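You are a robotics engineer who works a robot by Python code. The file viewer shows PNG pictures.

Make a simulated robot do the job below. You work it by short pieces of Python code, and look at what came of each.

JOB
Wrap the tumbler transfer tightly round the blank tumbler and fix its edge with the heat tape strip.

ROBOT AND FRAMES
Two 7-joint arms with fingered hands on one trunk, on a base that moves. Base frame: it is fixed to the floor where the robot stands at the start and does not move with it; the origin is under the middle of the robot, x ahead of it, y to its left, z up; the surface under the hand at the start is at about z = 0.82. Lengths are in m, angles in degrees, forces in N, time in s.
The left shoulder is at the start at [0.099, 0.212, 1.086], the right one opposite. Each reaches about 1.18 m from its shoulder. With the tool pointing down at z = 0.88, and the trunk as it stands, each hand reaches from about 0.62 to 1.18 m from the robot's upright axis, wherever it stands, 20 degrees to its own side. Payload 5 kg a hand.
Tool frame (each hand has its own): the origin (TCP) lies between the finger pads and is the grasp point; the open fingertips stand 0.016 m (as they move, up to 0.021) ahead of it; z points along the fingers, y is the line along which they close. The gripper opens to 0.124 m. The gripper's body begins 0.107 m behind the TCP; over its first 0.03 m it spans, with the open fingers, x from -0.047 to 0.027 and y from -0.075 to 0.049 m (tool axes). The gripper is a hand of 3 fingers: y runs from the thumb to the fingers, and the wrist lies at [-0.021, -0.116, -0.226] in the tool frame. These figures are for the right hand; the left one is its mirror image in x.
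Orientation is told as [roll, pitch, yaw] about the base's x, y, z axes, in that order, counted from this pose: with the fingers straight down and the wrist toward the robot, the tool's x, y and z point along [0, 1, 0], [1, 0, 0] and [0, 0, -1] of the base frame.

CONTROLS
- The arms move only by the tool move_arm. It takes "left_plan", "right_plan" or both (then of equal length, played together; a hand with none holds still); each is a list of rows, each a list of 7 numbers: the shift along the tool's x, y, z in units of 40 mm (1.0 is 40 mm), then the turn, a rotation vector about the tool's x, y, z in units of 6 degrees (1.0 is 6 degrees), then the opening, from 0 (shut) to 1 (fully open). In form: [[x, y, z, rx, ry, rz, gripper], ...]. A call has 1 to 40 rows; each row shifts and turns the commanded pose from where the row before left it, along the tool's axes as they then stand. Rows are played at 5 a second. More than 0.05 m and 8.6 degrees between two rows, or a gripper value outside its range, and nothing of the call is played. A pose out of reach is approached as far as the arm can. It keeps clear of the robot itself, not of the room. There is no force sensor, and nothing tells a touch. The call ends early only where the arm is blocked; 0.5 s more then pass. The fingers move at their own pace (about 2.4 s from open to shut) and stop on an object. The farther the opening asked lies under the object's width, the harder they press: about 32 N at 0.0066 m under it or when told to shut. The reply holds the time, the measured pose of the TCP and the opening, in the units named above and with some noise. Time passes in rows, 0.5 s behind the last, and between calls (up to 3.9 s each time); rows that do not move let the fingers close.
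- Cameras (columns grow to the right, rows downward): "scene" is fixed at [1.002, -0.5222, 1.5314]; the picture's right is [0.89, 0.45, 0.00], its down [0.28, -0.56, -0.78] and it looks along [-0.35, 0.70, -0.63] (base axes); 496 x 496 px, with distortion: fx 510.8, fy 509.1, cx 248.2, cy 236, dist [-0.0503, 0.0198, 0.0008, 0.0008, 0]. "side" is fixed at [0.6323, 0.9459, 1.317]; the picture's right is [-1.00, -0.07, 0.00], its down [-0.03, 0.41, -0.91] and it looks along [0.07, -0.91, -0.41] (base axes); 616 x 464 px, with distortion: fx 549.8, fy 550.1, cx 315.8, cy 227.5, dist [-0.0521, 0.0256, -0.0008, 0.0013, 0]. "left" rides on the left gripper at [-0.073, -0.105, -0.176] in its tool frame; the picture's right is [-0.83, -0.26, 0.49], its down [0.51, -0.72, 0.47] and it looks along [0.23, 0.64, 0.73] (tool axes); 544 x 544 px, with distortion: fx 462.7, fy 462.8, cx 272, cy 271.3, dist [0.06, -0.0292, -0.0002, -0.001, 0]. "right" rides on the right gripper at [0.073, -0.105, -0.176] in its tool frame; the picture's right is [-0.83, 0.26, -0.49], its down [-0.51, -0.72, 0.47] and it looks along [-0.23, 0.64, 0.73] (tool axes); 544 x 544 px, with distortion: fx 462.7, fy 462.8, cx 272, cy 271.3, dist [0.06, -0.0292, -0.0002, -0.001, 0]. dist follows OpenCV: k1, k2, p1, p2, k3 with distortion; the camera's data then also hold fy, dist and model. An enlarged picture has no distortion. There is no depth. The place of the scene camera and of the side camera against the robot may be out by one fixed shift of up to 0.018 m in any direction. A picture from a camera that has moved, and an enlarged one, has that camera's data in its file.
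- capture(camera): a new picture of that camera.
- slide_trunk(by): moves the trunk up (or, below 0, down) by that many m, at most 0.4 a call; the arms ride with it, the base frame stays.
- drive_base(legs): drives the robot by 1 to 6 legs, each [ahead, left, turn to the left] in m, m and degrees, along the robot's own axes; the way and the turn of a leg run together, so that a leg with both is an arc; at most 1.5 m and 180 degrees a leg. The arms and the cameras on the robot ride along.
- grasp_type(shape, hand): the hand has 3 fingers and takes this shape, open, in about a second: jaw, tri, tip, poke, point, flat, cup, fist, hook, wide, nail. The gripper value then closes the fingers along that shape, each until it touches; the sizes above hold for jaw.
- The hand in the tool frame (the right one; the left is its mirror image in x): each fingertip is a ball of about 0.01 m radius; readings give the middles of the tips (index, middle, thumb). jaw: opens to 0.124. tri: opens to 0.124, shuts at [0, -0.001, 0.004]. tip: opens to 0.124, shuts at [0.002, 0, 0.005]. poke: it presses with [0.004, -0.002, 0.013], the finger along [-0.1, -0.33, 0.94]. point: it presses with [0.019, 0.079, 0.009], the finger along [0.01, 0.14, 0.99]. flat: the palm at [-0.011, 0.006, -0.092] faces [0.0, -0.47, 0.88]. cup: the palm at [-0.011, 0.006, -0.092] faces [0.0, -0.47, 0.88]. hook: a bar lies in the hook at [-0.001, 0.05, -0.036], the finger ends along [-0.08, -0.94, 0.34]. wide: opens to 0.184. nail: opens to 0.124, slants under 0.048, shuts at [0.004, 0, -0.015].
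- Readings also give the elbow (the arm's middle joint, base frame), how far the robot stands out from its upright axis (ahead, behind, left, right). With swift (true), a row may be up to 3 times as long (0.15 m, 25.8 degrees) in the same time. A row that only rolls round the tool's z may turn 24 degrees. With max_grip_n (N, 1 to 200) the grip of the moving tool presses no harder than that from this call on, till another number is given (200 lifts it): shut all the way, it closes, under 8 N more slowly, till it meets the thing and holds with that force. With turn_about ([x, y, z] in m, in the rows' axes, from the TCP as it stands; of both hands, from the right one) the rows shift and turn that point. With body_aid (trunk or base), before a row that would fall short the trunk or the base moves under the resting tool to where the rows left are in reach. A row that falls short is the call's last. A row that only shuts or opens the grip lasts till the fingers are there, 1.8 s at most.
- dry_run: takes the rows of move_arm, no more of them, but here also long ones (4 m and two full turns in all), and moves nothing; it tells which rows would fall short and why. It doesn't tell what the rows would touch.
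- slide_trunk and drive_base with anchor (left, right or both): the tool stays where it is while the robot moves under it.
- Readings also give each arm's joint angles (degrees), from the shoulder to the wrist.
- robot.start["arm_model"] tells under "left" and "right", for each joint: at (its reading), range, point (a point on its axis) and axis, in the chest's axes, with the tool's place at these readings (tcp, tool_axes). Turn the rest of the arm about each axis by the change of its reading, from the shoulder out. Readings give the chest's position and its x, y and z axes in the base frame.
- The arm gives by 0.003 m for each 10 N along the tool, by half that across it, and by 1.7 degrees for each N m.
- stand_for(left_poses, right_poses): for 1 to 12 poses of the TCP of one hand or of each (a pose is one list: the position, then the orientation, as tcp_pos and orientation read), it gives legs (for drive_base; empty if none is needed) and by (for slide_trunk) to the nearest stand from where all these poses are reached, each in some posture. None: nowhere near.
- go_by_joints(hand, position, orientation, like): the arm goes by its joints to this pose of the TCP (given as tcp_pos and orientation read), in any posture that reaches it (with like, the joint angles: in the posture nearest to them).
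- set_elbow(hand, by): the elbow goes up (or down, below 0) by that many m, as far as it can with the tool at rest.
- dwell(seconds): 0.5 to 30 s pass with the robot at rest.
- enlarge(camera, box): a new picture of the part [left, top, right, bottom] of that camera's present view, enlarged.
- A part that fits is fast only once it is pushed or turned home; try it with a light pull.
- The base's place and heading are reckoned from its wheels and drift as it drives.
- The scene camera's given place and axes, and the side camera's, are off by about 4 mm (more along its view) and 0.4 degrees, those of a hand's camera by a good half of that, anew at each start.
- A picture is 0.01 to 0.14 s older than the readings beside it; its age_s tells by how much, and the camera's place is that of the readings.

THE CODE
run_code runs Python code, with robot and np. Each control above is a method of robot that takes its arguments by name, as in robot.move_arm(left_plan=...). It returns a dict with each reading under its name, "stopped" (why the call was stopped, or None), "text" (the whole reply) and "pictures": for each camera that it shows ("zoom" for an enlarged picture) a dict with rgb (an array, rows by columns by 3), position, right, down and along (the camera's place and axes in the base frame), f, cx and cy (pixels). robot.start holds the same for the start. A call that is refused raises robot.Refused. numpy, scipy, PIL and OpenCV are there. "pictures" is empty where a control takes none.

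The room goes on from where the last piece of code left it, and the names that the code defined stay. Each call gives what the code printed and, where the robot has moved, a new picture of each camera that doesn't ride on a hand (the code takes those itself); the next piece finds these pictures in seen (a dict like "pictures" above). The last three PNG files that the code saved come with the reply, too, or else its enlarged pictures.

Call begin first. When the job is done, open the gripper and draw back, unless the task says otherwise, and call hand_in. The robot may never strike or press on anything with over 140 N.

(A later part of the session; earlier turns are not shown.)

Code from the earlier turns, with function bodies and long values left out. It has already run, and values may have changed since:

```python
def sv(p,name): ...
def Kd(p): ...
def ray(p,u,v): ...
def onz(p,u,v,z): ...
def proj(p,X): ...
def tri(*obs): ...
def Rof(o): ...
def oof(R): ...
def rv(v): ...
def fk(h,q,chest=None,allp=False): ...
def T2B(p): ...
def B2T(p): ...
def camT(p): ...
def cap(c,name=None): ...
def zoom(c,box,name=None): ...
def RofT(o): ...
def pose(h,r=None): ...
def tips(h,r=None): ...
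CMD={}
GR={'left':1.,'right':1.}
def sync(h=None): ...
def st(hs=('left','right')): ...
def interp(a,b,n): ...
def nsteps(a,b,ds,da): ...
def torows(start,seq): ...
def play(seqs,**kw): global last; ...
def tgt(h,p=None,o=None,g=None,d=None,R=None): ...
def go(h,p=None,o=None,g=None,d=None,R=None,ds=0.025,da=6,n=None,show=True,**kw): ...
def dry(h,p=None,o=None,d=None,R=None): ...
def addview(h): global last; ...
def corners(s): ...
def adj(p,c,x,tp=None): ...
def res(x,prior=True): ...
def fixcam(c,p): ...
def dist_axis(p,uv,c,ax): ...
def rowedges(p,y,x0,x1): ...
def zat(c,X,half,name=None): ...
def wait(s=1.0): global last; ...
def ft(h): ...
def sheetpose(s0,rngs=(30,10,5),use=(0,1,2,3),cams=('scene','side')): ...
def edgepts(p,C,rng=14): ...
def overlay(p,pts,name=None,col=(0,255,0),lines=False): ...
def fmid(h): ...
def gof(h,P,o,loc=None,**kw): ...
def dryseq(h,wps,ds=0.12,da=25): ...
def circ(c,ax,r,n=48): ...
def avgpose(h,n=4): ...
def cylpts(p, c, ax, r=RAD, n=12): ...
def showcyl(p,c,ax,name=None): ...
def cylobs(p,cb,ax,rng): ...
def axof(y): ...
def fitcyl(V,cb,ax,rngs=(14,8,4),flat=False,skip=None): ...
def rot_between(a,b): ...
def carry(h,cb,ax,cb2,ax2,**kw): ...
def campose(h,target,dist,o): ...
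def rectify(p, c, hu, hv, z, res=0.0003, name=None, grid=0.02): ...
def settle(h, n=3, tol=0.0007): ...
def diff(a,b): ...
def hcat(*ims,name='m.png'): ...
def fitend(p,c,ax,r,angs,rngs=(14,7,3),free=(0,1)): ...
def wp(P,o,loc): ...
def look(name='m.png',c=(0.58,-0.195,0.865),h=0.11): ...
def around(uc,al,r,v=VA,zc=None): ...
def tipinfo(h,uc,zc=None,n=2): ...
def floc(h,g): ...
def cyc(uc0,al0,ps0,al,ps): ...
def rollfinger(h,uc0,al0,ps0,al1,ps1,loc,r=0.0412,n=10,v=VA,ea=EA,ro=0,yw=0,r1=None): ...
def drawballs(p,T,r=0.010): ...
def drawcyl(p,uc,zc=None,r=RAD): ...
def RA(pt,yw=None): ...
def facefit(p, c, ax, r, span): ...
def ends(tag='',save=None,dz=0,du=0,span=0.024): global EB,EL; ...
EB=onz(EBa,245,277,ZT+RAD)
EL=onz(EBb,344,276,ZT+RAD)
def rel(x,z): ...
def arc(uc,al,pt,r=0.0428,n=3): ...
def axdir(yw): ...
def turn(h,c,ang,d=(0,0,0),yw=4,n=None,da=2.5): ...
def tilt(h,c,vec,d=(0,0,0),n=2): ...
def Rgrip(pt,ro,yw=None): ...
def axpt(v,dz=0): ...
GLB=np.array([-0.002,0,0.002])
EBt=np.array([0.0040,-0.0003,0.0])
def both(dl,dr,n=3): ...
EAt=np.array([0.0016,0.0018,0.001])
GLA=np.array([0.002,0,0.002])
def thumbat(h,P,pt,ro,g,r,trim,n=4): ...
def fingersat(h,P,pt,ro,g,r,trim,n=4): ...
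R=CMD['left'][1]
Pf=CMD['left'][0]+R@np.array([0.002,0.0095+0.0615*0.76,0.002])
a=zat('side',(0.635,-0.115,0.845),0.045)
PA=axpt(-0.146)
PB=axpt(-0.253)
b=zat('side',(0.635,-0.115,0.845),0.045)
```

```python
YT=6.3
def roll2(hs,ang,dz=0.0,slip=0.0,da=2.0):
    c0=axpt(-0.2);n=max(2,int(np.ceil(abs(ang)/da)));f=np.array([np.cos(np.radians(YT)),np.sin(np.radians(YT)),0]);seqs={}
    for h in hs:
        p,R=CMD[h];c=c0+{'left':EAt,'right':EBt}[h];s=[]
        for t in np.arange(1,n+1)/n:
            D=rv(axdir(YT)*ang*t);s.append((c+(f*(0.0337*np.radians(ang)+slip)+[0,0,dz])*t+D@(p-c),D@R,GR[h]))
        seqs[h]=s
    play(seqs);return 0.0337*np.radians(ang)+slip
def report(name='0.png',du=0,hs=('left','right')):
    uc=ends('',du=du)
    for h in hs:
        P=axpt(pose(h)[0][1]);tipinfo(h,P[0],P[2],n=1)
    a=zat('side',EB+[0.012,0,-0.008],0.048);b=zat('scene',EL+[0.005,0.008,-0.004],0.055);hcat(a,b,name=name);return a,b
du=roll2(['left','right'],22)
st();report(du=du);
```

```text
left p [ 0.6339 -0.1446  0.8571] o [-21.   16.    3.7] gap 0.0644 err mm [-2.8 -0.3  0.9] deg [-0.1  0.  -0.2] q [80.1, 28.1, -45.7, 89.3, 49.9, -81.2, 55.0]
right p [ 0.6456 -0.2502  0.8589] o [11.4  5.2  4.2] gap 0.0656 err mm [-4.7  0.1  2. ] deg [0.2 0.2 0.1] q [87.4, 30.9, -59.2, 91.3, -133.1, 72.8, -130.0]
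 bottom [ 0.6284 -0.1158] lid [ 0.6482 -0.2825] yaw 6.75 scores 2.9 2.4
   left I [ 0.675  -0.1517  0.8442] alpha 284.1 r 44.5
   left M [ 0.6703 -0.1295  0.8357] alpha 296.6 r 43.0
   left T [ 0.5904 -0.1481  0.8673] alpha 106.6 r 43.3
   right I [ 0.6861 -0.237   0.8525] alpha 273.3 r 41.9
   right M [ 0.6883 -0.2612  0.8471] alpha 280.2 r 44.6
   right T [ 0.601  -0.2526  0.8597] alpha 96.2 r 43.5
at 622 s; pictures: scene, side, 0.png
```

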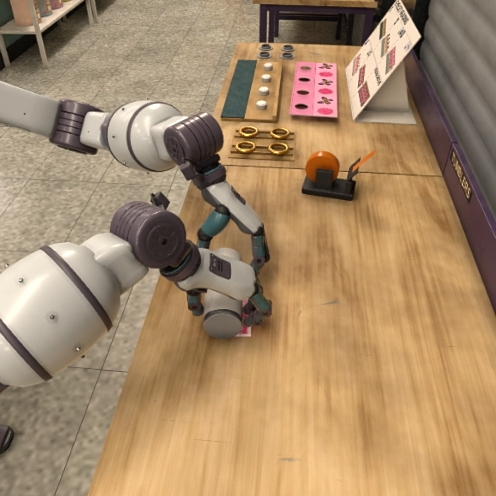

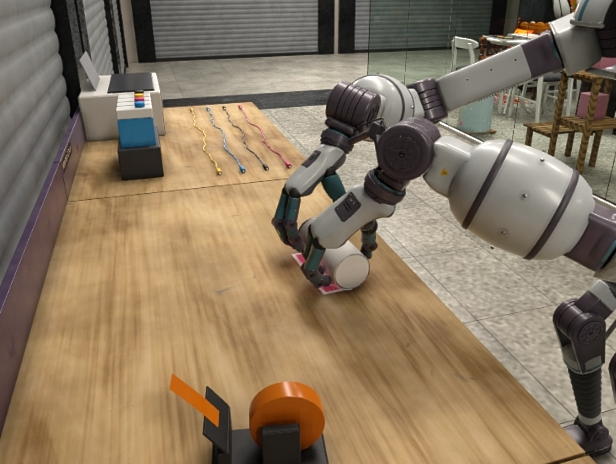

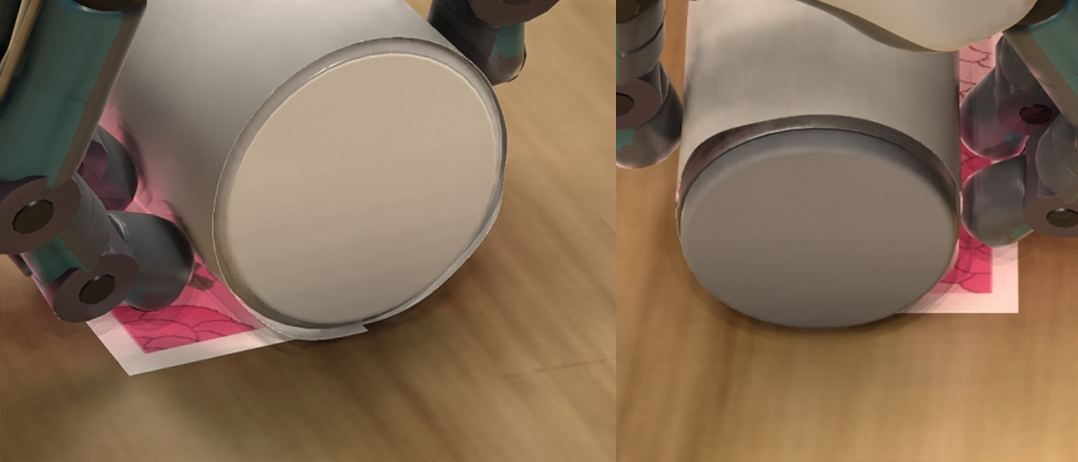

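```python
GV={'left':-0.146,'right':-0.253};GRO={'left':-20,'right':12};GLOC={'left':GLA,'right':GLB}
def trimof(h): return {'left':EAt,'right':EBt}[h]
def opengrip(h,g=0.66):
    for k in (0.51,0.55,0.60): go(h,g=k,show=False)
    go(h,g=g,show=False)
def closegrip(h,f=12):
    for k in (0.60,0.56,0.53): go(h,g=k,show=False,max_grip_n=f)
    go(h,g=0.47,show=False);ft(h)
def regrip(h,pt,f=12,v=None,ro=None):
    v=GV[h] if v is None else v;ro=GRO[h] if ro is None else ro
    opengrip(h)
    P=axpt(v,0.0005)
    gof(h,P+trimof(h),Rgrip(pt,ro),GLOC[h],ds=0.004,da=2.5,show=False)
    p,R=avgpose(h,2);e=p+R@GLOC[h]-P;e-=axdir(YT)*(e@axdir(YT));print(h,'centring err mm',e*1000)
    go(h,d=-e*0.8,show=False)
    closegrip(h,f)
regrip('left',-20)
report('0.png')
regrip('right',-20)
report('1.png');
```

```text
left centring err mm [-1.9554 -0.2159  1.0122]
left jaw 0.066 [[-0.0088, 0.0435, 0.0046], [0.0159, 0.0431, 0.0056], [0.0005, -0.0438, 0.0041]]
 bottom [ 0.6284 -0.1154] lid [ 0.6478 -0.2825] yaw 6.6 scores 2.7 2.6
   left I [ 0.6737 -0.1516  0.8724] alpha 247.3 r 45.2
   left M [ 0.674  -0.1286  0.8633] alpha 258.8 r 42.8
   left T [ 0.5919 -0.1517  0.8404] alpha 70.0 r 42.7
   right I [ 0.6861 -0.237   0.8523] alpha 273.6 r 42.2
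   right M [ 0.6883 -0.2612  0.8469] alpha 280.4 r 45.0
   right T [ 0.601  -0.2526  0.8595] alpha 96.0 r 43.2
right centring err mm [-1.9572 -0.2161  0.5361]
right jaw 0.0653 [[0.0092, 0.0429, 0.0051], [-0.0153, 0.0425, 0.0052], [-0.0002, -0.0439, 0.0024]]
 bottom [ 0.6284 -0.1162] lid [ 0.6478 -0.2821] yaw 6.65 scores 3.0 2.4
   left I [ 0.6737 -0.1517  0.8722] alpha 247.6 r 45.2
   left M [ 0.6741 -0.1287  0.8632] alpha 258.9 r 42.9
   left T [ 0.5909 -0.1531  0.8416] alpha 72.0 r 43.2
   right I [ 0.6837 -0.2376  0.8677] alpha 252.1 r 41.5
   right M [ 0.6877 -0.2613  0.8626] alpha 260.1 r 44.1
   right T [ 0.6037 -0.2552  0.8391] alpha 68.6 r 43.5
at 646 s; pictures: scene, side, 0.png, 1.png
```

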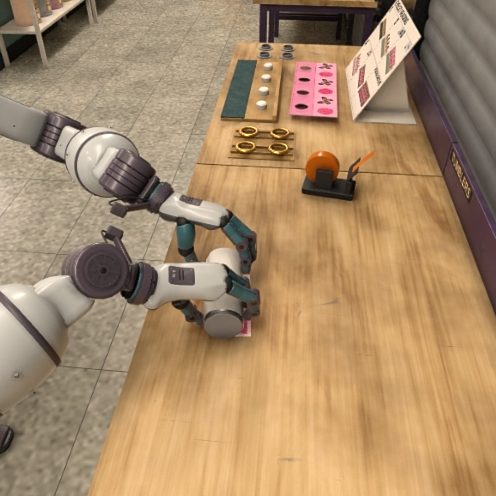

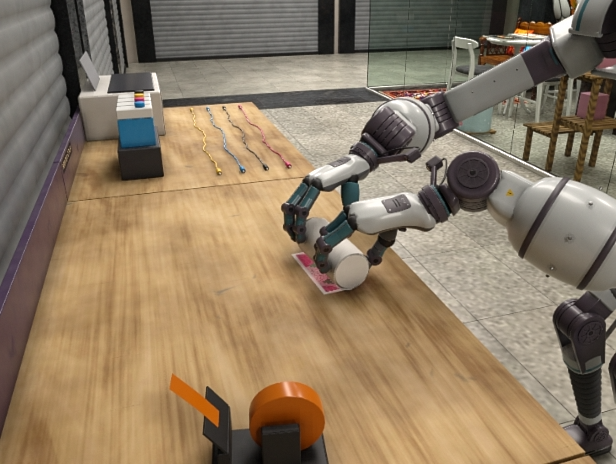

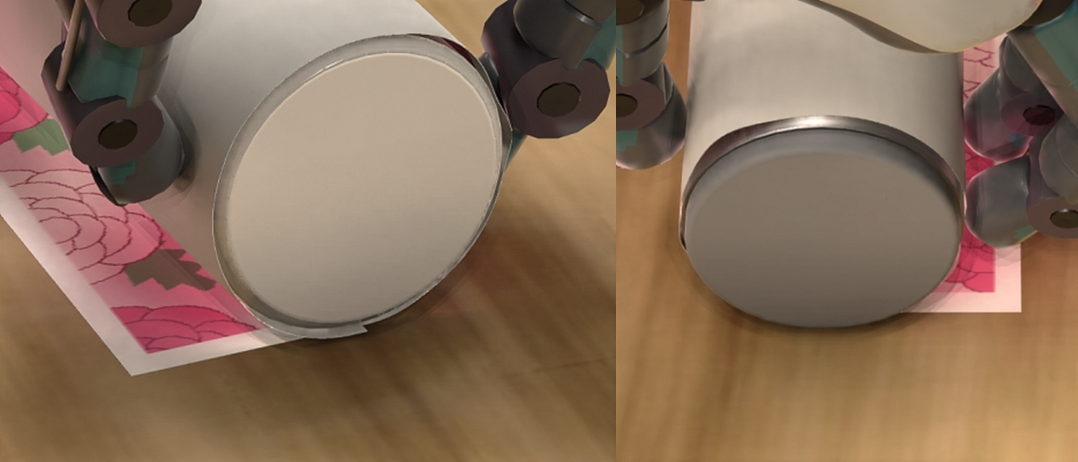

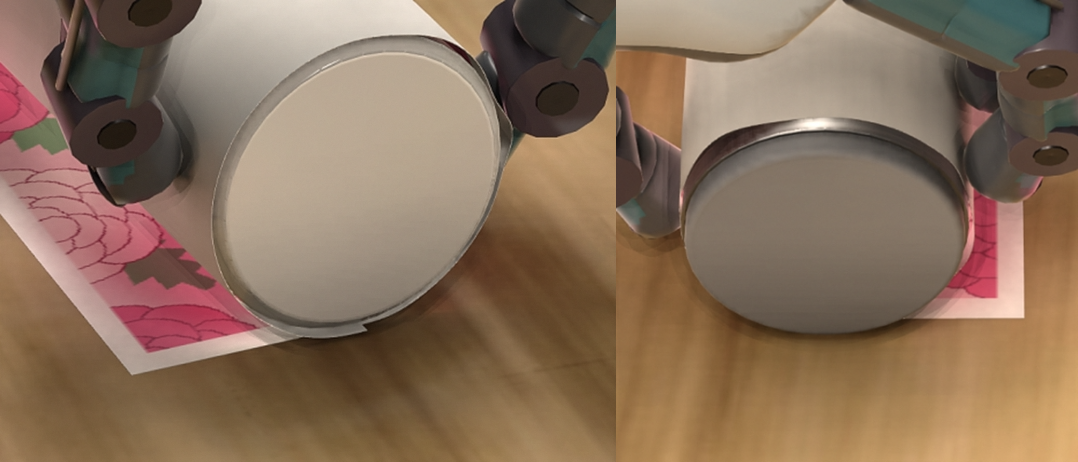

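```python
YT=6.6
du=roll2(['left','right'],38)
report('0.png',du=du);st()
regrip('left',-20);regrip('right',-20)
report('1.png');
```

```text
bottom [ 0.6484 -0.115 ] lid [ 0.6697 -0.2813] yaw 7.31 scores 3.1 2.7
   left I [ 0.696  -0.1486  0.8433] alpha 284.9 r 45.5
   left M [ 0.6901 -0.1263  0.8344] alpha 298.4 r 43.3
   left T [ 0.6119 -0.151   0.8686] alpha 108.7 r 42.3
   right I [ 0.7055 -0.235   0.8424] alpha 287.4 r 42.0
   right M [ 0.7065 -0.2581  0.8372] alpha 293.4 r 44.7
   right T [ 0.6237 -0.2533  0.8685] alpha 108.0 r 43.9
left p [ 0.6542 -0.1434  0.858 ] o [-20.2  18.1   6.5] gap 0.0652 err mm [-3.6 -0.8  0.8] deg [-0.   0.1  0.2] q [82.2, 26.3, -46.1, 84.6, 50.0, -82.5, 55.7]
right p [ 0.6674 -0.2484  0.8583] o [11.8 18.2  6.3] gap 0.0661 err mm [-5.   0.6  2. ] deg [-0.   0.2 -0. ] q [93.1, 25.0, -60.3, 76.1, -120.8, 79.4, -139.1]
left centring err mm [-1.2438 -0.1439  0.2185]
left jaw 0.0652 [[-0.0094, 0.0431, 0.0058], [0.0161, 0.043, 0.0049], [-0.0001, -0.0442, 0.0043]]
right centring err mm [-0.9139 -0.1057  0.649 ]
right jaw 0.0651 [[0.0089, 0.0431, 0.0048], [-0.0153, 0.0428, 0.0049], [0.0001, -0.0442, 0.0023]]
 bottom [ 0.6476 -0.1146] lid [ 0.6697 -0.2797] yaw 7.64 scores 3.1 2.7
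   left I [ 0.6932 -0.1523  0.8716] alpha 248.1 r 44.6
   left M [ 0.6937 -0.1288  0.8635] alpha 258.5 r 42.7
   left T [ 0.6128 -0.1518  0.8415] alpha 70.9 r 41.3
   right I [ 0.7051 -0.2364  0.8689] alpha 250.5 r 41.7
   right M [ 0.7093 -0.2598  0.8641] alpha 258.2 r 44.4
   right T [ 0.6253 -0.2546  0.8388] alpha 68.2 r 43.7
at 675 s; pictures: scene, side, 0.png, 1.png
```

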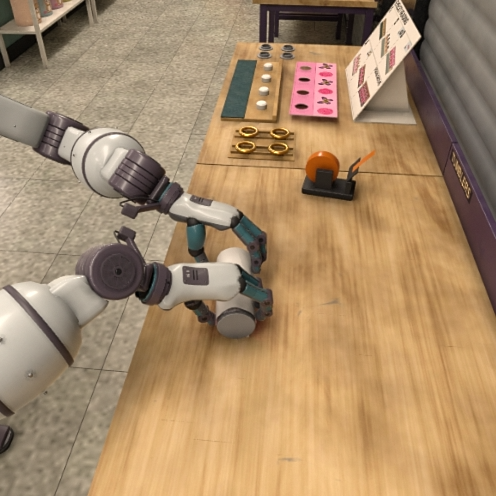

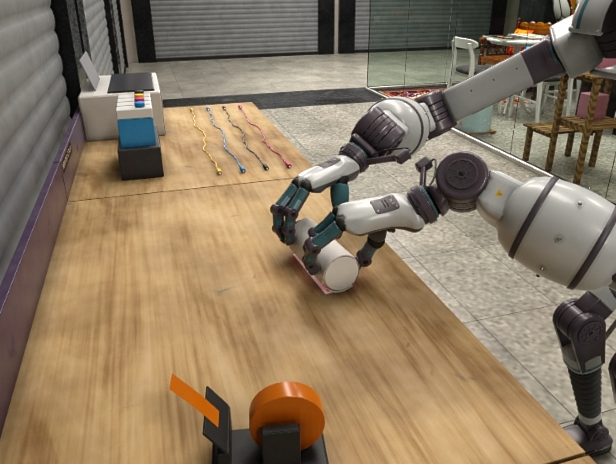

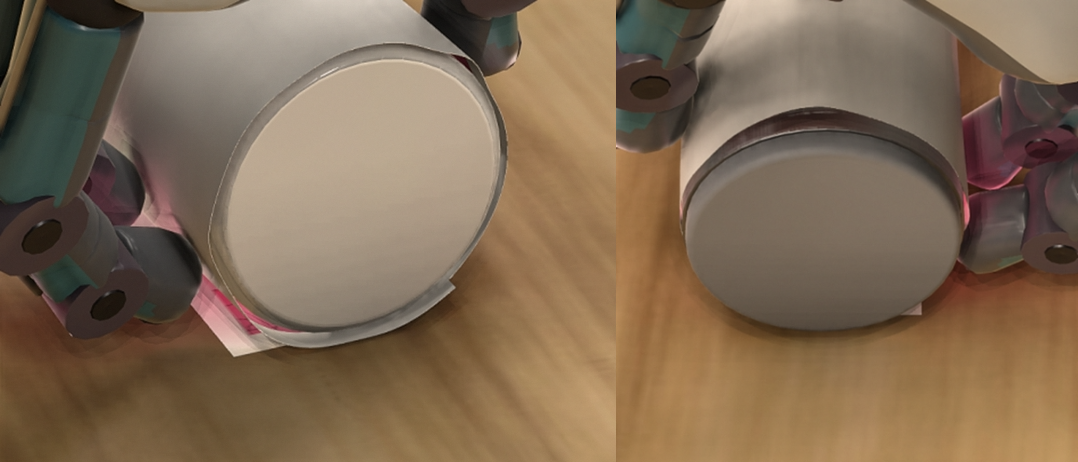

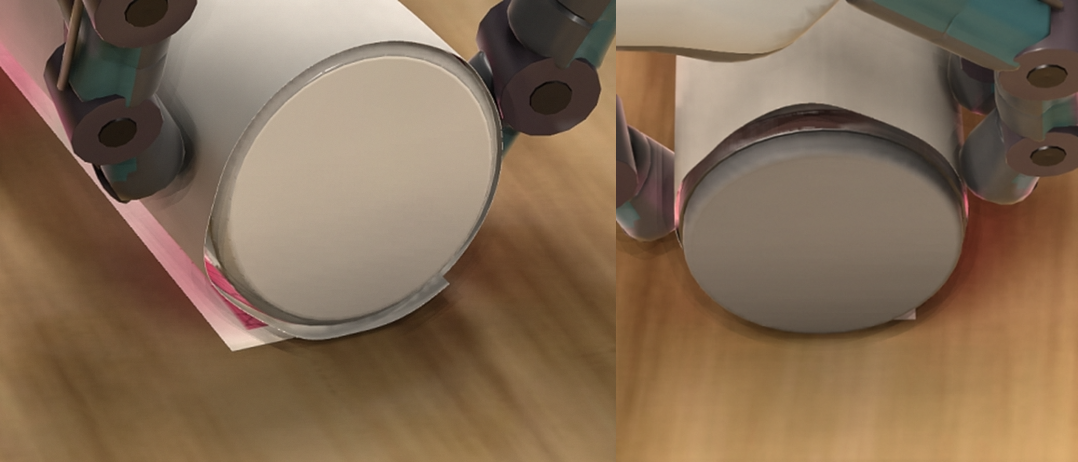

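```python
YT=7.3
du=roll2(['left','right'],30)
report('0.png',du=du)
regrip('left',-22);regrip('right',-21)
a,b=report('1.png');
```

```text
bottom [ 0.6648 -0.1134] lid [ 0.6858 -0.2793] yaw 7.19 scores 2.7 2.5
   left I [ 0.7128 -0.1501  0.8502] alpha 276.2 r 44.3
   left M [ 0.7087 -0.1271  0.8414] alpha 288.8 r 42.3
   left T [ 0.628  -0.1511  0.8627] alpha 100.7 r 41.5
   right I [ 0.7234 -0.2335  0.8472] alpha 280.5 r 42.3
   right M [ 0.7249 -0.2571  0.8423] alpha 286.4 r 44.9
   right T [ 0.6393 -0.2518  0.8617] alpha 99.0 r 43.0
left centring err mm [0.4692 0.0601 1.6462]
left jaw 0.066 [[-0.0089, 0.0438, 0.0047], [0.0151, 0.044, 0.0051], [-0.0002, -0.0431, 0.0037]]
right centring err mm [-2.4433 -0.313   0.9617]
right jaw 0.065 [[0.0089, 0.0421, 0.0051], [-0.0148, 0.0422, 0.0054], [-0.0004, -0.0449, 0.0029]]
 bottom [ 0.6624 -0.1142] lid [ 0.6858 -0.2785] yaw 8.08 scores 3.2 2.8
   left I [ 0.7087 -0.1516  0.8721] alpha 247.6 r 45.1
   left M [ 0.7079 -0.1277  0.8648] alpha 256.5 r 42.0
   left T [ 0.6288 -0.153   0.8386] alpha 66.8 r 41.6
   right I [ 0.7203 -0.2359  0.8681] alpha 251.1 r 40.6
   right M [ 0.7252 -0.2586  0.8633] alpha 259.1 r 44.1
   right T [ 0.6406 -0.256   0.838 ] alpha 67.6 r 44.6
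at 704 s; pictures: scene, side, 0.png, 1.png
```

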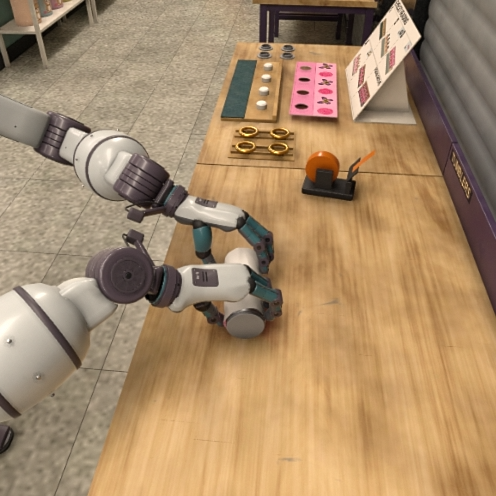

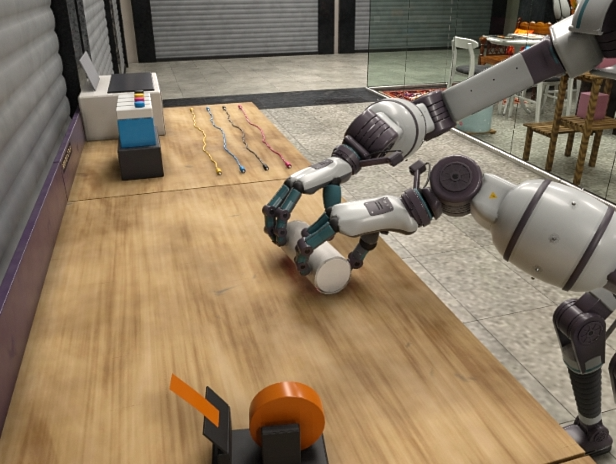

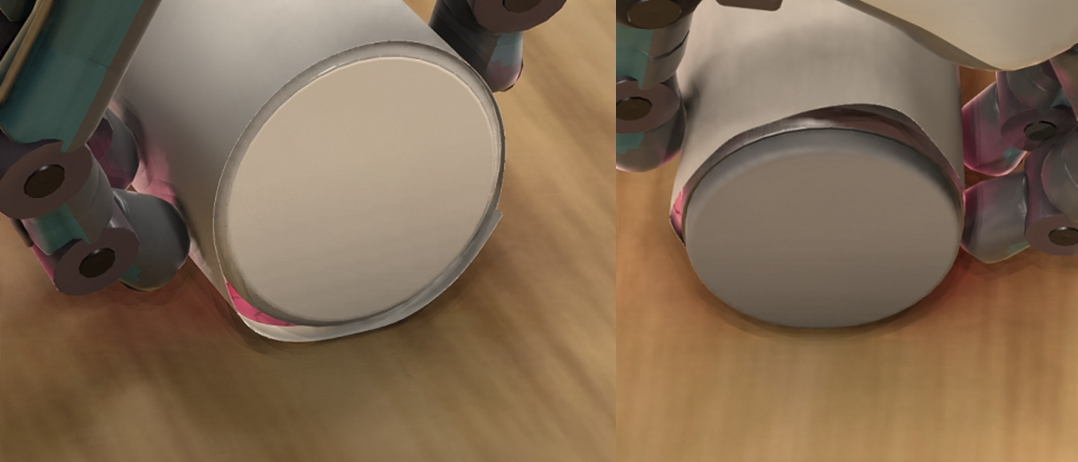

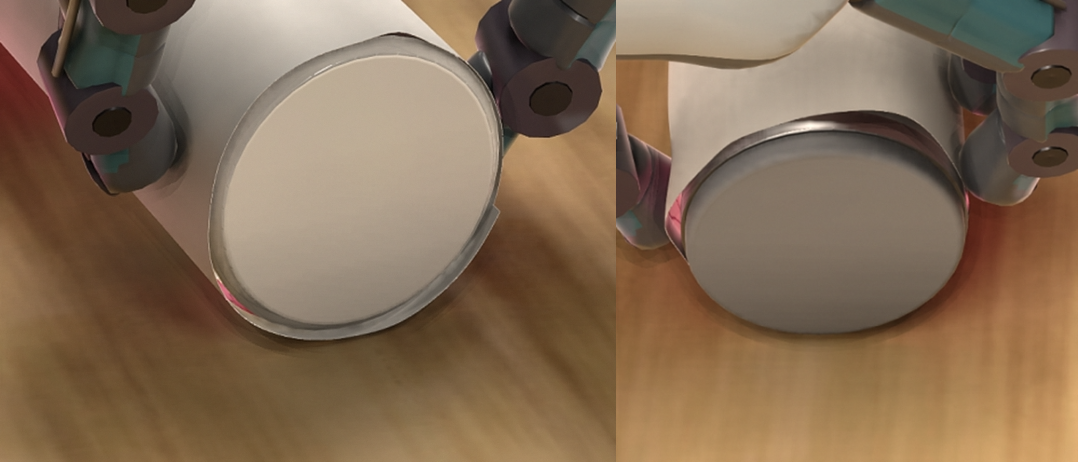

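```python
YT=7.8
du=roll2(['left','right'],39)
a,b=report('0.png',du=du);st()
hcat(cap('left'),cap('right'),name='1.png')
```

```text
bottom [ 0.6846 -0.1106] lid [ 0.7091 -0.2769] yaw 8.39 scores 3.2 2.7
   left I [ 0.7323 -0.1469  0.8442] alpha 284.1 r 44.5
   left M [ 0.7264 -0.1237  0.8369] alpha 295.9 r 41.4
   left T [ 0.6483 -0.1496  0.8683] alpha 108.0 r 42.9
   right I [ 0.7432 -0.2321  0.8392] alpha 292.2 r 41.6
   right M [ 0.7447 -0.2553  0.8344] alpha 297.2 r 45.0
   right T [ 0.6627 -0.2522  0.8673] alpha 106.3 r 43.7
left p [ 0.6906 -0.1419  0.8583] o [-20.4  17.2   7.3] gap 0.0658 err mm [-2.3  0.5  1.3] deg [-0.1  0.2  0. ] q [84.6, 24.1, -46.6, 78.2, 49.5, -79.9, 53.4]
right p [ 0.7059 -0.2468  0.8557] o [11.5 18.6  7.4] gap 0.0648 err mm [-5.   1.6  0.3] deg [-0.2  0.6  0.1] q [96.2, 21.3, -61.8, 66.2, -118.7, 77.0, -144.7]
at 710 s; pictures: scene, side, 0.png, 1.png
```

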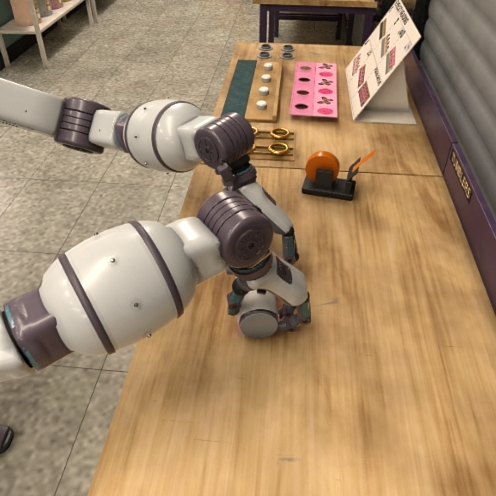

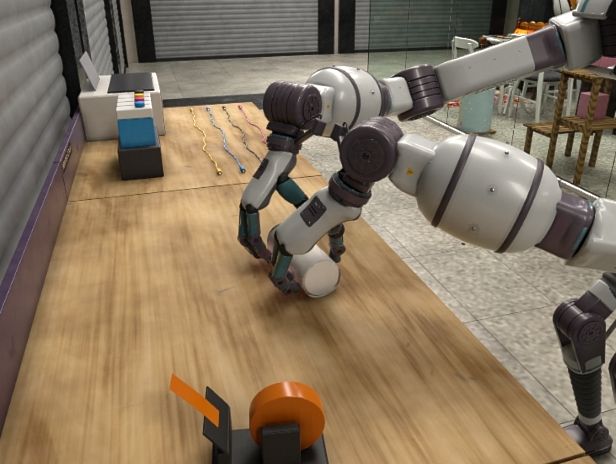

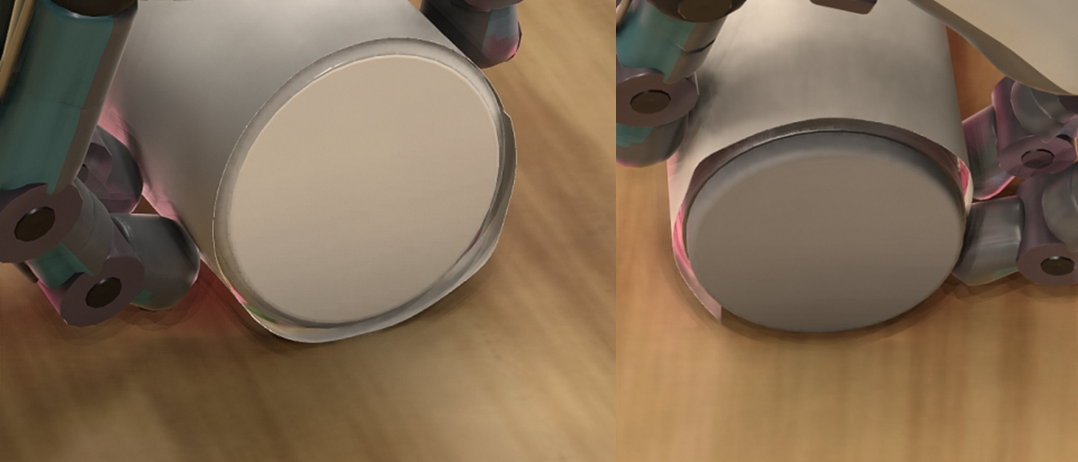

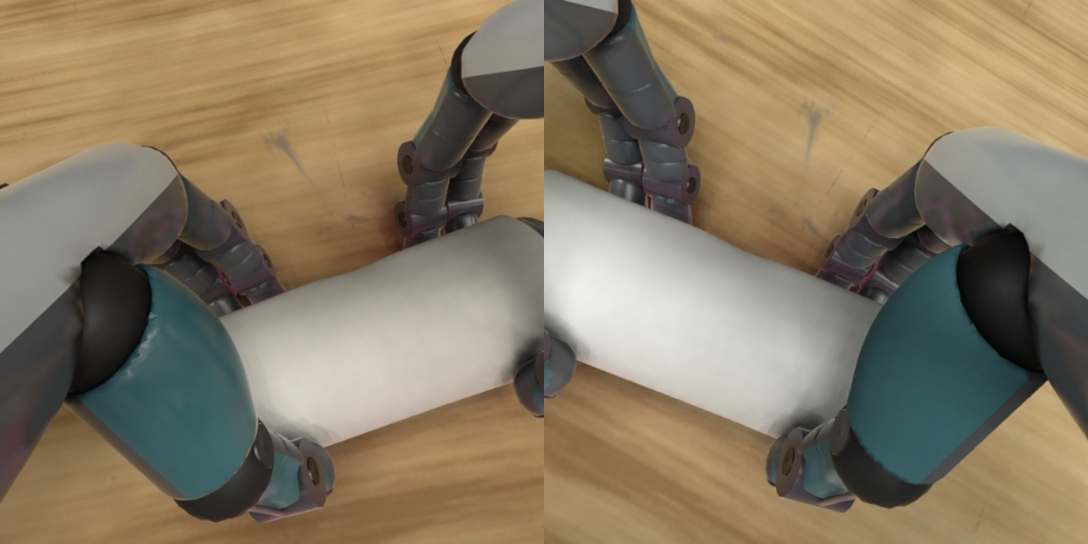

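```python
YT=8.3
def sim2(hs,fn,n):
    seqs={}
    for h in hs:
        p,R=CMD[h];seqs[h]=[(*fn(h,p,R,t),GR[h]) for t in np.arange(1,n+1)/n]
    return seqs
def rub(hs,a_axis,a_fing,n=8,**kw):
    c0=axpt(-0.2)
    def fn(h,p,R,t):
        c=c0+trimof(h);D=rv(axdir(YT)*a_axis*t);p1=c+D@(p-c);R1=D@R
        f=p1+R1@np.array([0,0.043,0.005]);D=rv(axdir(YT)*a_fing*t);return f+D@(p1-f),D@R1
    play(sim2(hs,fn,n),**kw)
play({h:[(*CMD[h],GR[h])]*3 for h in('left','right')},max_grip_n=5)
rub(['left','right'],-3,-4.5,n=10)
a,b=report('0.png');st()
```

```text
bottom [ 0.683  -0.1118] lid [ 0.7075 -0.2781] yaw 8.39 scores 3.1 2.4
   left I [ 0.7329 -0.1495  0.8484] alpha 278.3 r 45.7
   left M [ 0.728  -0.1256  0.8412] alpha 288.9 r 42.6
   left T [ 0.6463 -0.1511  0.8624] alpha 100.2 r 42.0
   right I [ 0.743  -0.2329  0.8441] alpha 285.2 r 41.5
   right M [ 0.7451 -0.256   0.8391] alpha 290.7 r 45.0
   right T [ 0.6596 -0.2529  0.8604] alpha 97.2 r 43.8
left p [ 0.6897 -0.1438  0.8576] o [-20.5   9.7   7.1] gap 0.0659 err mm [-2.2 -1.4  3.8] deg [-0.3  0.2 -0.2] q [82.0, 26.1, -47.0, 83.8, 44.0, -75.1, 55.4]
right p [ 0.704  -0.2478  0.8554] o [11.6 11.2  7.4] gap 0.0659 err mm [-5.8  0.7  3.1] deg [-0.3  0.7  0.1] q [93.9, 24.6, -61.9, 73.5, -123.2, 71.4, -141.6]
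at 715 s; pictures: scene, side, 0.png
```

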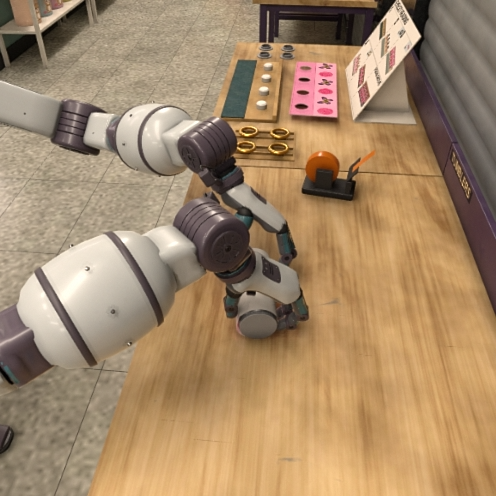

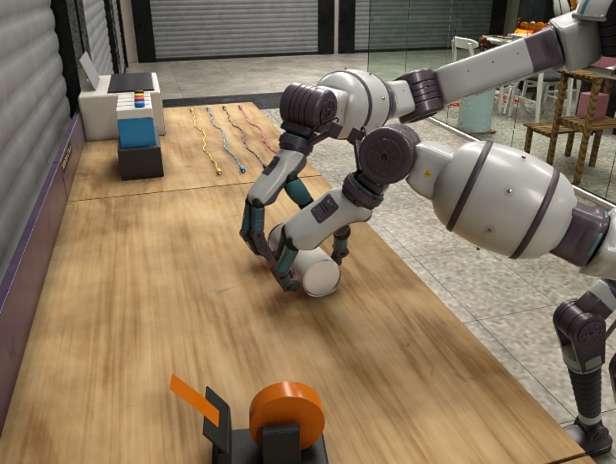

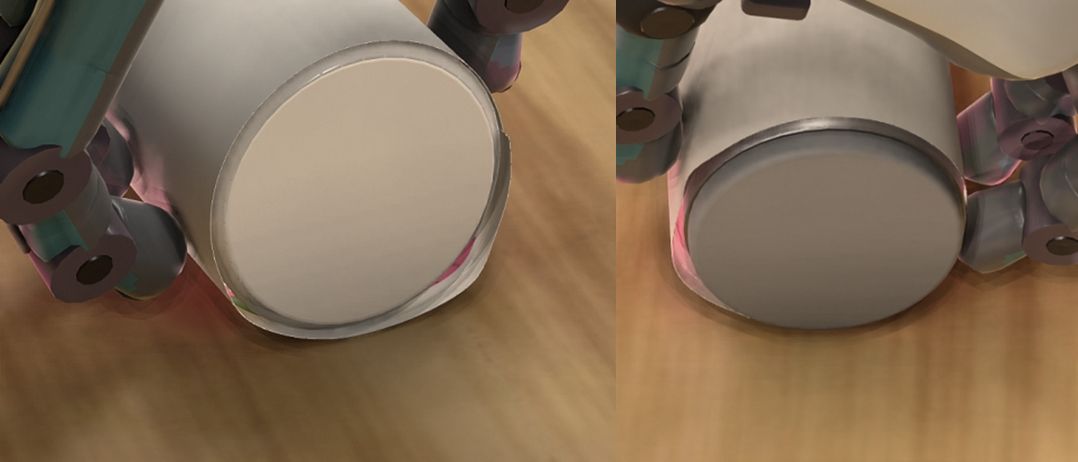

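```python
def chordgrip(h,a_th,a_fi,ro=None,v=None,clear=0.006,f=8,pre=True):
    # grip with the thumb at angle a_th and the fingers at a_fi round the axis
    v=GV[h] if v is None else v;ro=GRO[h] if ro is None else ro
    pt=(a_th+a_fi)/2-180;off=0.0433*np.sin(np.radians((a_th+180-a_fi)/2))
    loc=np.array([0.002 if h=='left' else -0.002,0,0.0045+off/np.cos(np.radians(ro))])
    P=axpt(v,0.0003)
    if pre: opengrip(h,0.62)
    gof(h,P+trimof(h),Rgrip(pt,ro),loc,ds=0.003,da=2.5,show=False)
    p,R=avgpose(h,2);e=p+R@loc-P;e-=axdir(YT)*(e@axdir(YT));print(h,'centring err mm',e*1000)
    go(h,d=-e*0.8,show=False)
    for k in (0.57,0.53): go(h,g=k,show=False,max_grip_n=f)
    go(h,g=0.47,show=False);ft(h)
both([0,0,0.002],[0,0,0.0015],n=2)
chordgrip('left',123,291)
a,b=report('0.png')
chordgrip('right',123,293)
a,b=report('1.png');
```

```text
left centring err mm [-0.6    -0.0875 -0.5205]
left jaw 0.0649 [[-0.0091, 0.042, 0.0045], [0.0163, 0.0441, 0.0047], [-0.0004, -0.0428, 0.0039]]
 bottom [ 0.6818 -0.1122] lid [ 0.7087 -0.2769] yaw 9.29 scores 3.3 2.5
   left I [ 0.7298 -0.1478  0.8465] alpha 281.2 r 43.8
   left M [ 0.7242 -0.1246  0.8376] alpha 294.9 r 41.2
   left T [ 0.6528 -0.1507  0.883 ] alpha 129.4 r 44.1
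   right I [ 0.7446 -0.2335  0.8424] alpha 287.2 r 42.5
   right M [ 0.7467 -0.2566  0.8374] alpha 292.4 r 46.2
   right T [ 0.6612 -0.2536  0.8587] alpha 95.0 r 43.0
right centring err mm [-0.3035 -0.0443 -0.0352]
right jaw 0.0647 [[0.0074, 0.0415, 0.0043], [-0.0146, 0.043, 0.005], [0.0, -0.0437, 0.0033]]
 bottom [ 0.681  -0.1126] lid [ 0.7075 -0.2781] yaw 9.11 scores 3.0 2.9
   left I [ 0.7306 -0.1466  0.8456] alpha 281.8 r 45.6
   left M [ 0.7248 -0.1251  0.8378] alpha 293.8 r 42.5
   left T [ 0.654  -0.1483  0.8823] alpha 130.6 r 42.0
   right I [ 0.7427 -0.2393  0.841 ] alpha 289.7 r 41.4
   right M [ 0.7454 -0.2628  0.8361] alpha 294.4 r 45.8
   right T [ 0.6694 -0.2589  0.881 ] alpha 127.2 r 43.0
at 737 s; pictures: scene, side, 0.png, 1.png
```

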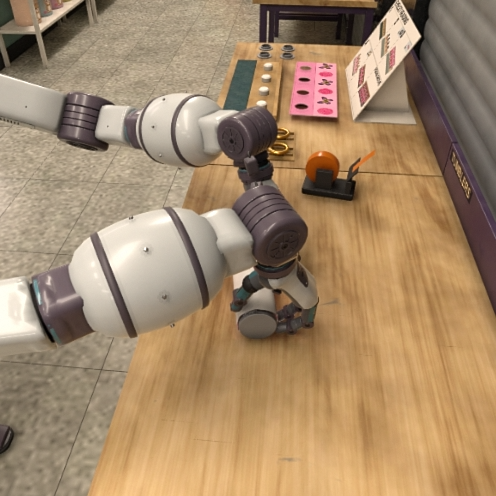

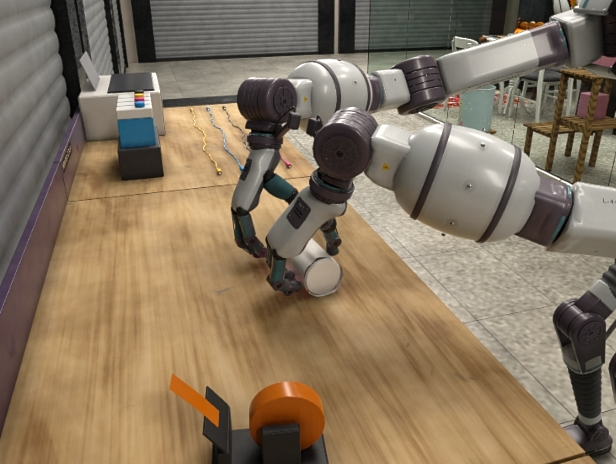

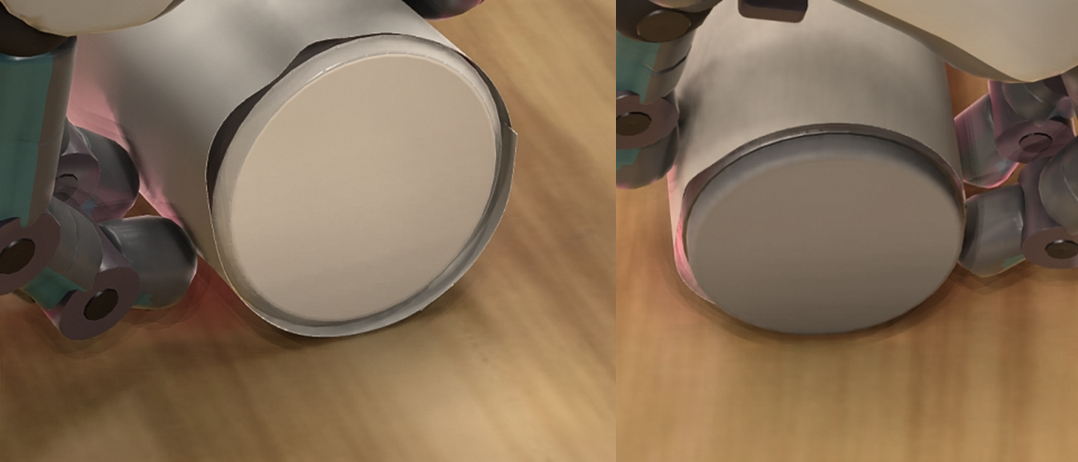

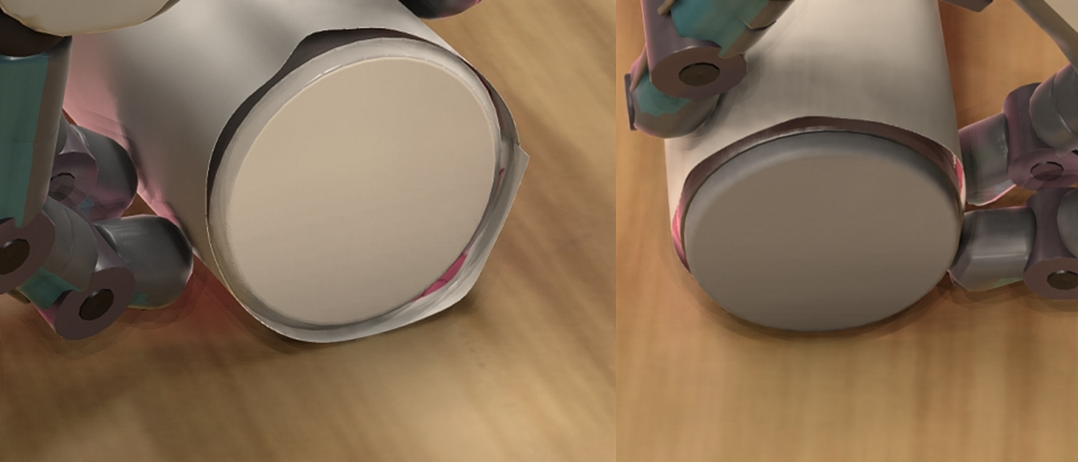

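```python
YT=9.0
play({h:[(*CMD[h],GR[h])]*2 for h in('left','right')},max_grip_n=5)
rub(['left','right'],0,-4,n=7)
a,b=report('0.png');st()
rub(['left','right'],0,-3.5,n=7)
a,b=report('1.png');st()
```

```text
bottom [ 0.6778 -0.1126] lid [ 0.7047 -0.2785] yaw 9.22 scores 3.1 2.7
   left I [ 0.7289 -0.1481  0.8466] alpha 280.2 r 46.9
   left M [ 0.7232 -0.125   0.8388] alpha 291.8 r 43.6
   left T [ 0.6492 -0.1504  0.8787] alpha 125.3 r 41.0
   right I [ 0.7396 -0.2367  0.8442] alpha 285.4 r 40.7
   right M [ 0.7421 -0.26    0.8385] alpha 291.6 r 44.9
   right T [ 0.664  -0.2585  0.8795] alpha 124.0 r 43.8
left p [ 0.6888 -0.1443  0.8662] o [-20.2  23.2   8.1] gap 0.065 err mm [-3.7 -1.8  3.7] deg [-0.3  0.2 -0.1] q [86.9, 22.3, -46.3, 73.4, 53.2, -84.2, 53.0]
right p [ 0.7069 -0.252   0.8631] o [12.  24.7  8.4] gap 0.0648 err mm [-4.5  0.7  2.8] deg [-0.1  0.7  0.1] q [98.7, 18.6, -62.2, 58.7, -113.9, 81.2, -149.2]
 bottom [ 0.6794 -0.1118] lid [ 0.7063 -0.2765] yaw 9.29 scores 2.9 2.6
   left I [ 0.7297 -0.1499  0.8467] alpha 280.5 r 45.6
   left M [ 0.7245 -0.1271  0.8377] alpha 293.6 r 43.2
   left T [ 0.6469 -0.1534  0.8736] alpha 116.2 r 42.3
   right I [ 0.7417 -0.2366  0.843 ] alpha 287.0 r 41.1
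   right M [ 0.7427 -0.2603  0.8379] alpha 293.0 r 43.8
   right T [ 0.6622 -0.2588  0.8744] alpha 115.8 r 44.6
left p [ 0.69   -0.146   0.8614] o [-19.9  19.8   8.3] gap 0.066 err mm [-1.4 -3.4  1.2] deg [-0.   0.3 -0. ] q [85.6, 23.3, -46.7, 76.4, 50.7, -82.1, 54.0]
right p [ 0.706  -0.2527  0.8604] o [12.3 21.1  8.6] gap 0.0656 err mm [-4.1  0.2  2.4] deg [0.1 0.6 0.2] q [96.8, 20.4, -61.0, 63.1, -116.4, 78.8, -147.9]
at 748 s; pictures: scene, side, 0.png, 1.png
```

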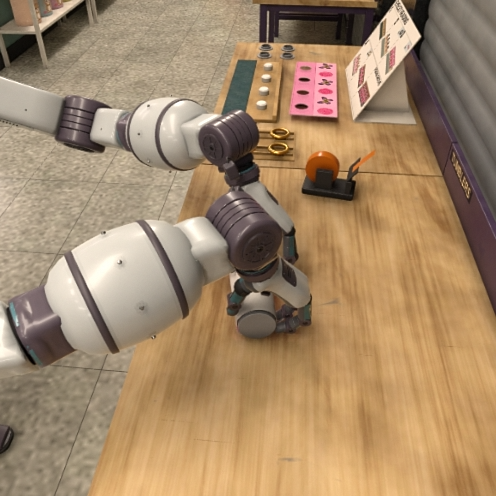

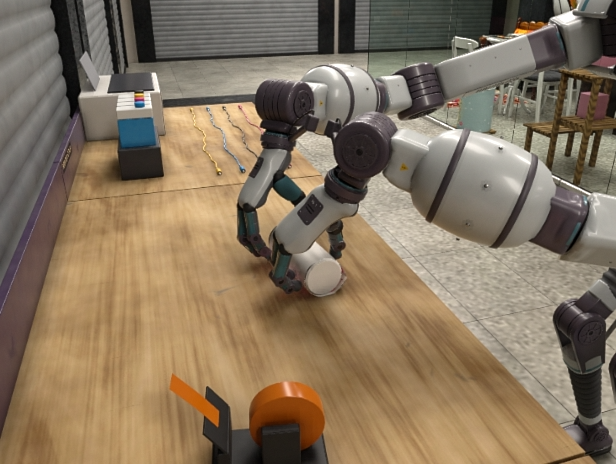

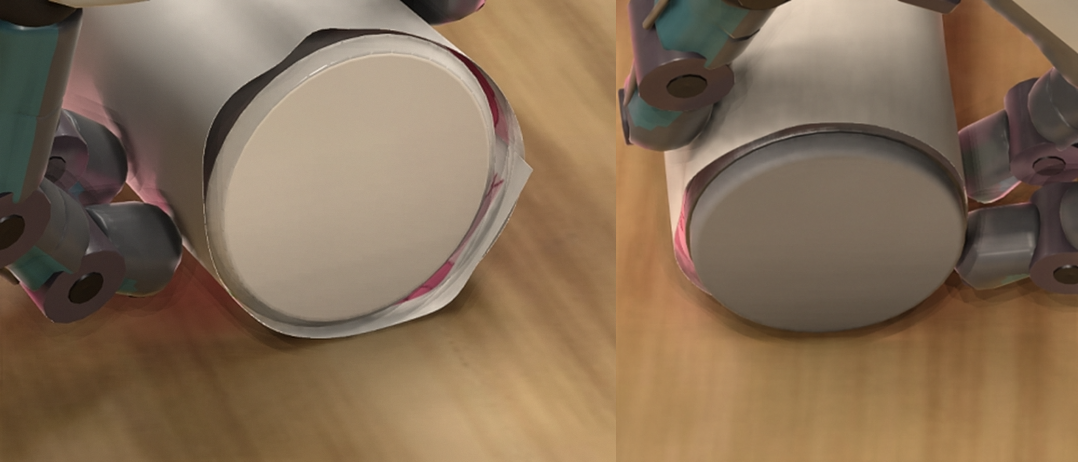

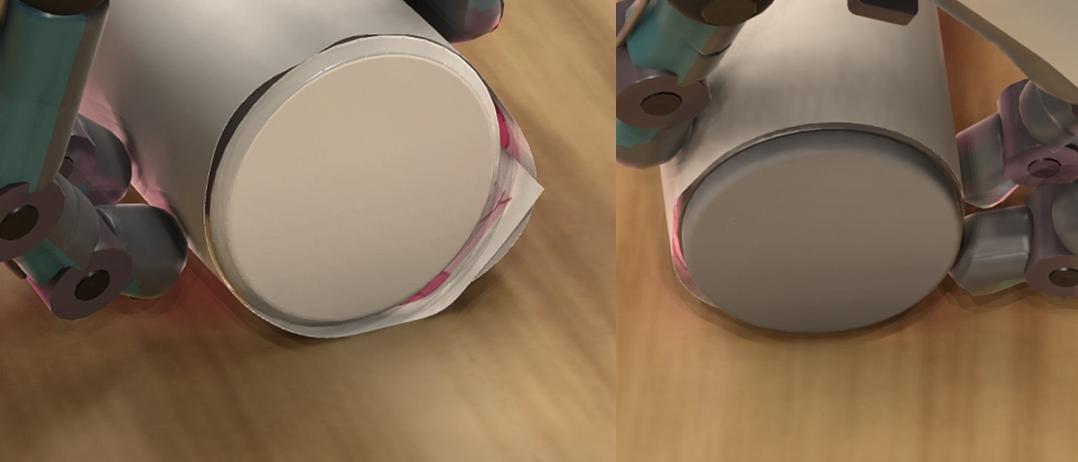

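```python
go('right',show=False,max_grip_n=15)
def thumbwipe(h,a0,a1,r=0.0448,g=0.60,v=None,ro=None,step=3):
    v=GV[h] if v is None else v;ro=GRO[h] if ro is None else ro
    P=axpt(v,0.0003);y=0.0105+0.0615*g;loc=np.array([0.002 if h=='left' else -0.002,-y+r,0.004])
    R=Rgrip(a0-90-3,ro);gof(h,P+trimof(h),R,loc,g=g,n=4,show=False)
    p,Rm=avgpose(h,2);e=p+Rm@loc-P;e-=axdir(YT)*(e@axdir(YT));print('err',e*1000)
    seq=[]
    for al in np.linspace(a0,a1,int(abs(a1-a0)/step)+2):
        R=Rgrip(al-90-3*(al-a1)/(a0-a1),ro);seq.append((P+trimof(h)-0.8*e-R@loc,R,g))
    play({h:seq})
go('left',d=[0,0,0.001],g=0.52,show=False)
thumbwipe('left',116,70)
a,b=report('0.png')
chordgrip('left',69,251,pre=False,f=12)
a,b=report('1.png');
```

```text
err [-0.2534 -0.0401  0.5007]
 bottom [ 0.679 -0.111] lid [ 0.7063 -0.2769] yaw 9.36 scores 2.7 2.6
   left I [ 0.7323 -0.1487  0.8754] alpha 246.8 r 51.9
   left M [ 0.7311 -0.1244  0.8666] alpha 255.9 r 47.9
   left T [ 0.6434 -0.153   0.8408] alpha 71.0 r 43.6
   right I [ 0.7416 -0.2364  0.8431] alpha 286.8 r 41.1
   right M [ 0.7427 -0.2601  0.838 ] alpha 292.8 r 43.9
   right T [ 0.6612 -0.2589  0.8735] alpha 114.2 r 45.1
left centring err mm [0.1959 0.031  0.468 ]
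left jaw 0.066 [[-0.0081, 0.042, 0.0054], [0.0157, 0.043, 0.005], [0.0001, -0.0439, 0.0036]]
 bottom [ 0.679  -0.1114] lid [ 0.7067 -0.2769] yaw 9.51 scores 2.9 2.6
   left I [ 0.7245 -0.1485  0.8716] alpha 247.3 r 43.2
   left M [ 0.7246 -0.1257  0.8646] alpha 256.5 r 41.1
   left T [ 0.6438 -0.1522  0.8418] alpha 72.1 r 42.9
   right I [ 0.7417 -0.2364  0.843 ] alpha 287.0 r 40.9
   right M [ 0.7428 -0.2602  0.8379] alpha 293.0 r 43.7
   right T [ 0.6613 -0.2589  0.8734] alpha 114.0 r 45.2
at 761 s; pictures: scene, side, 0.png, 1.png
```

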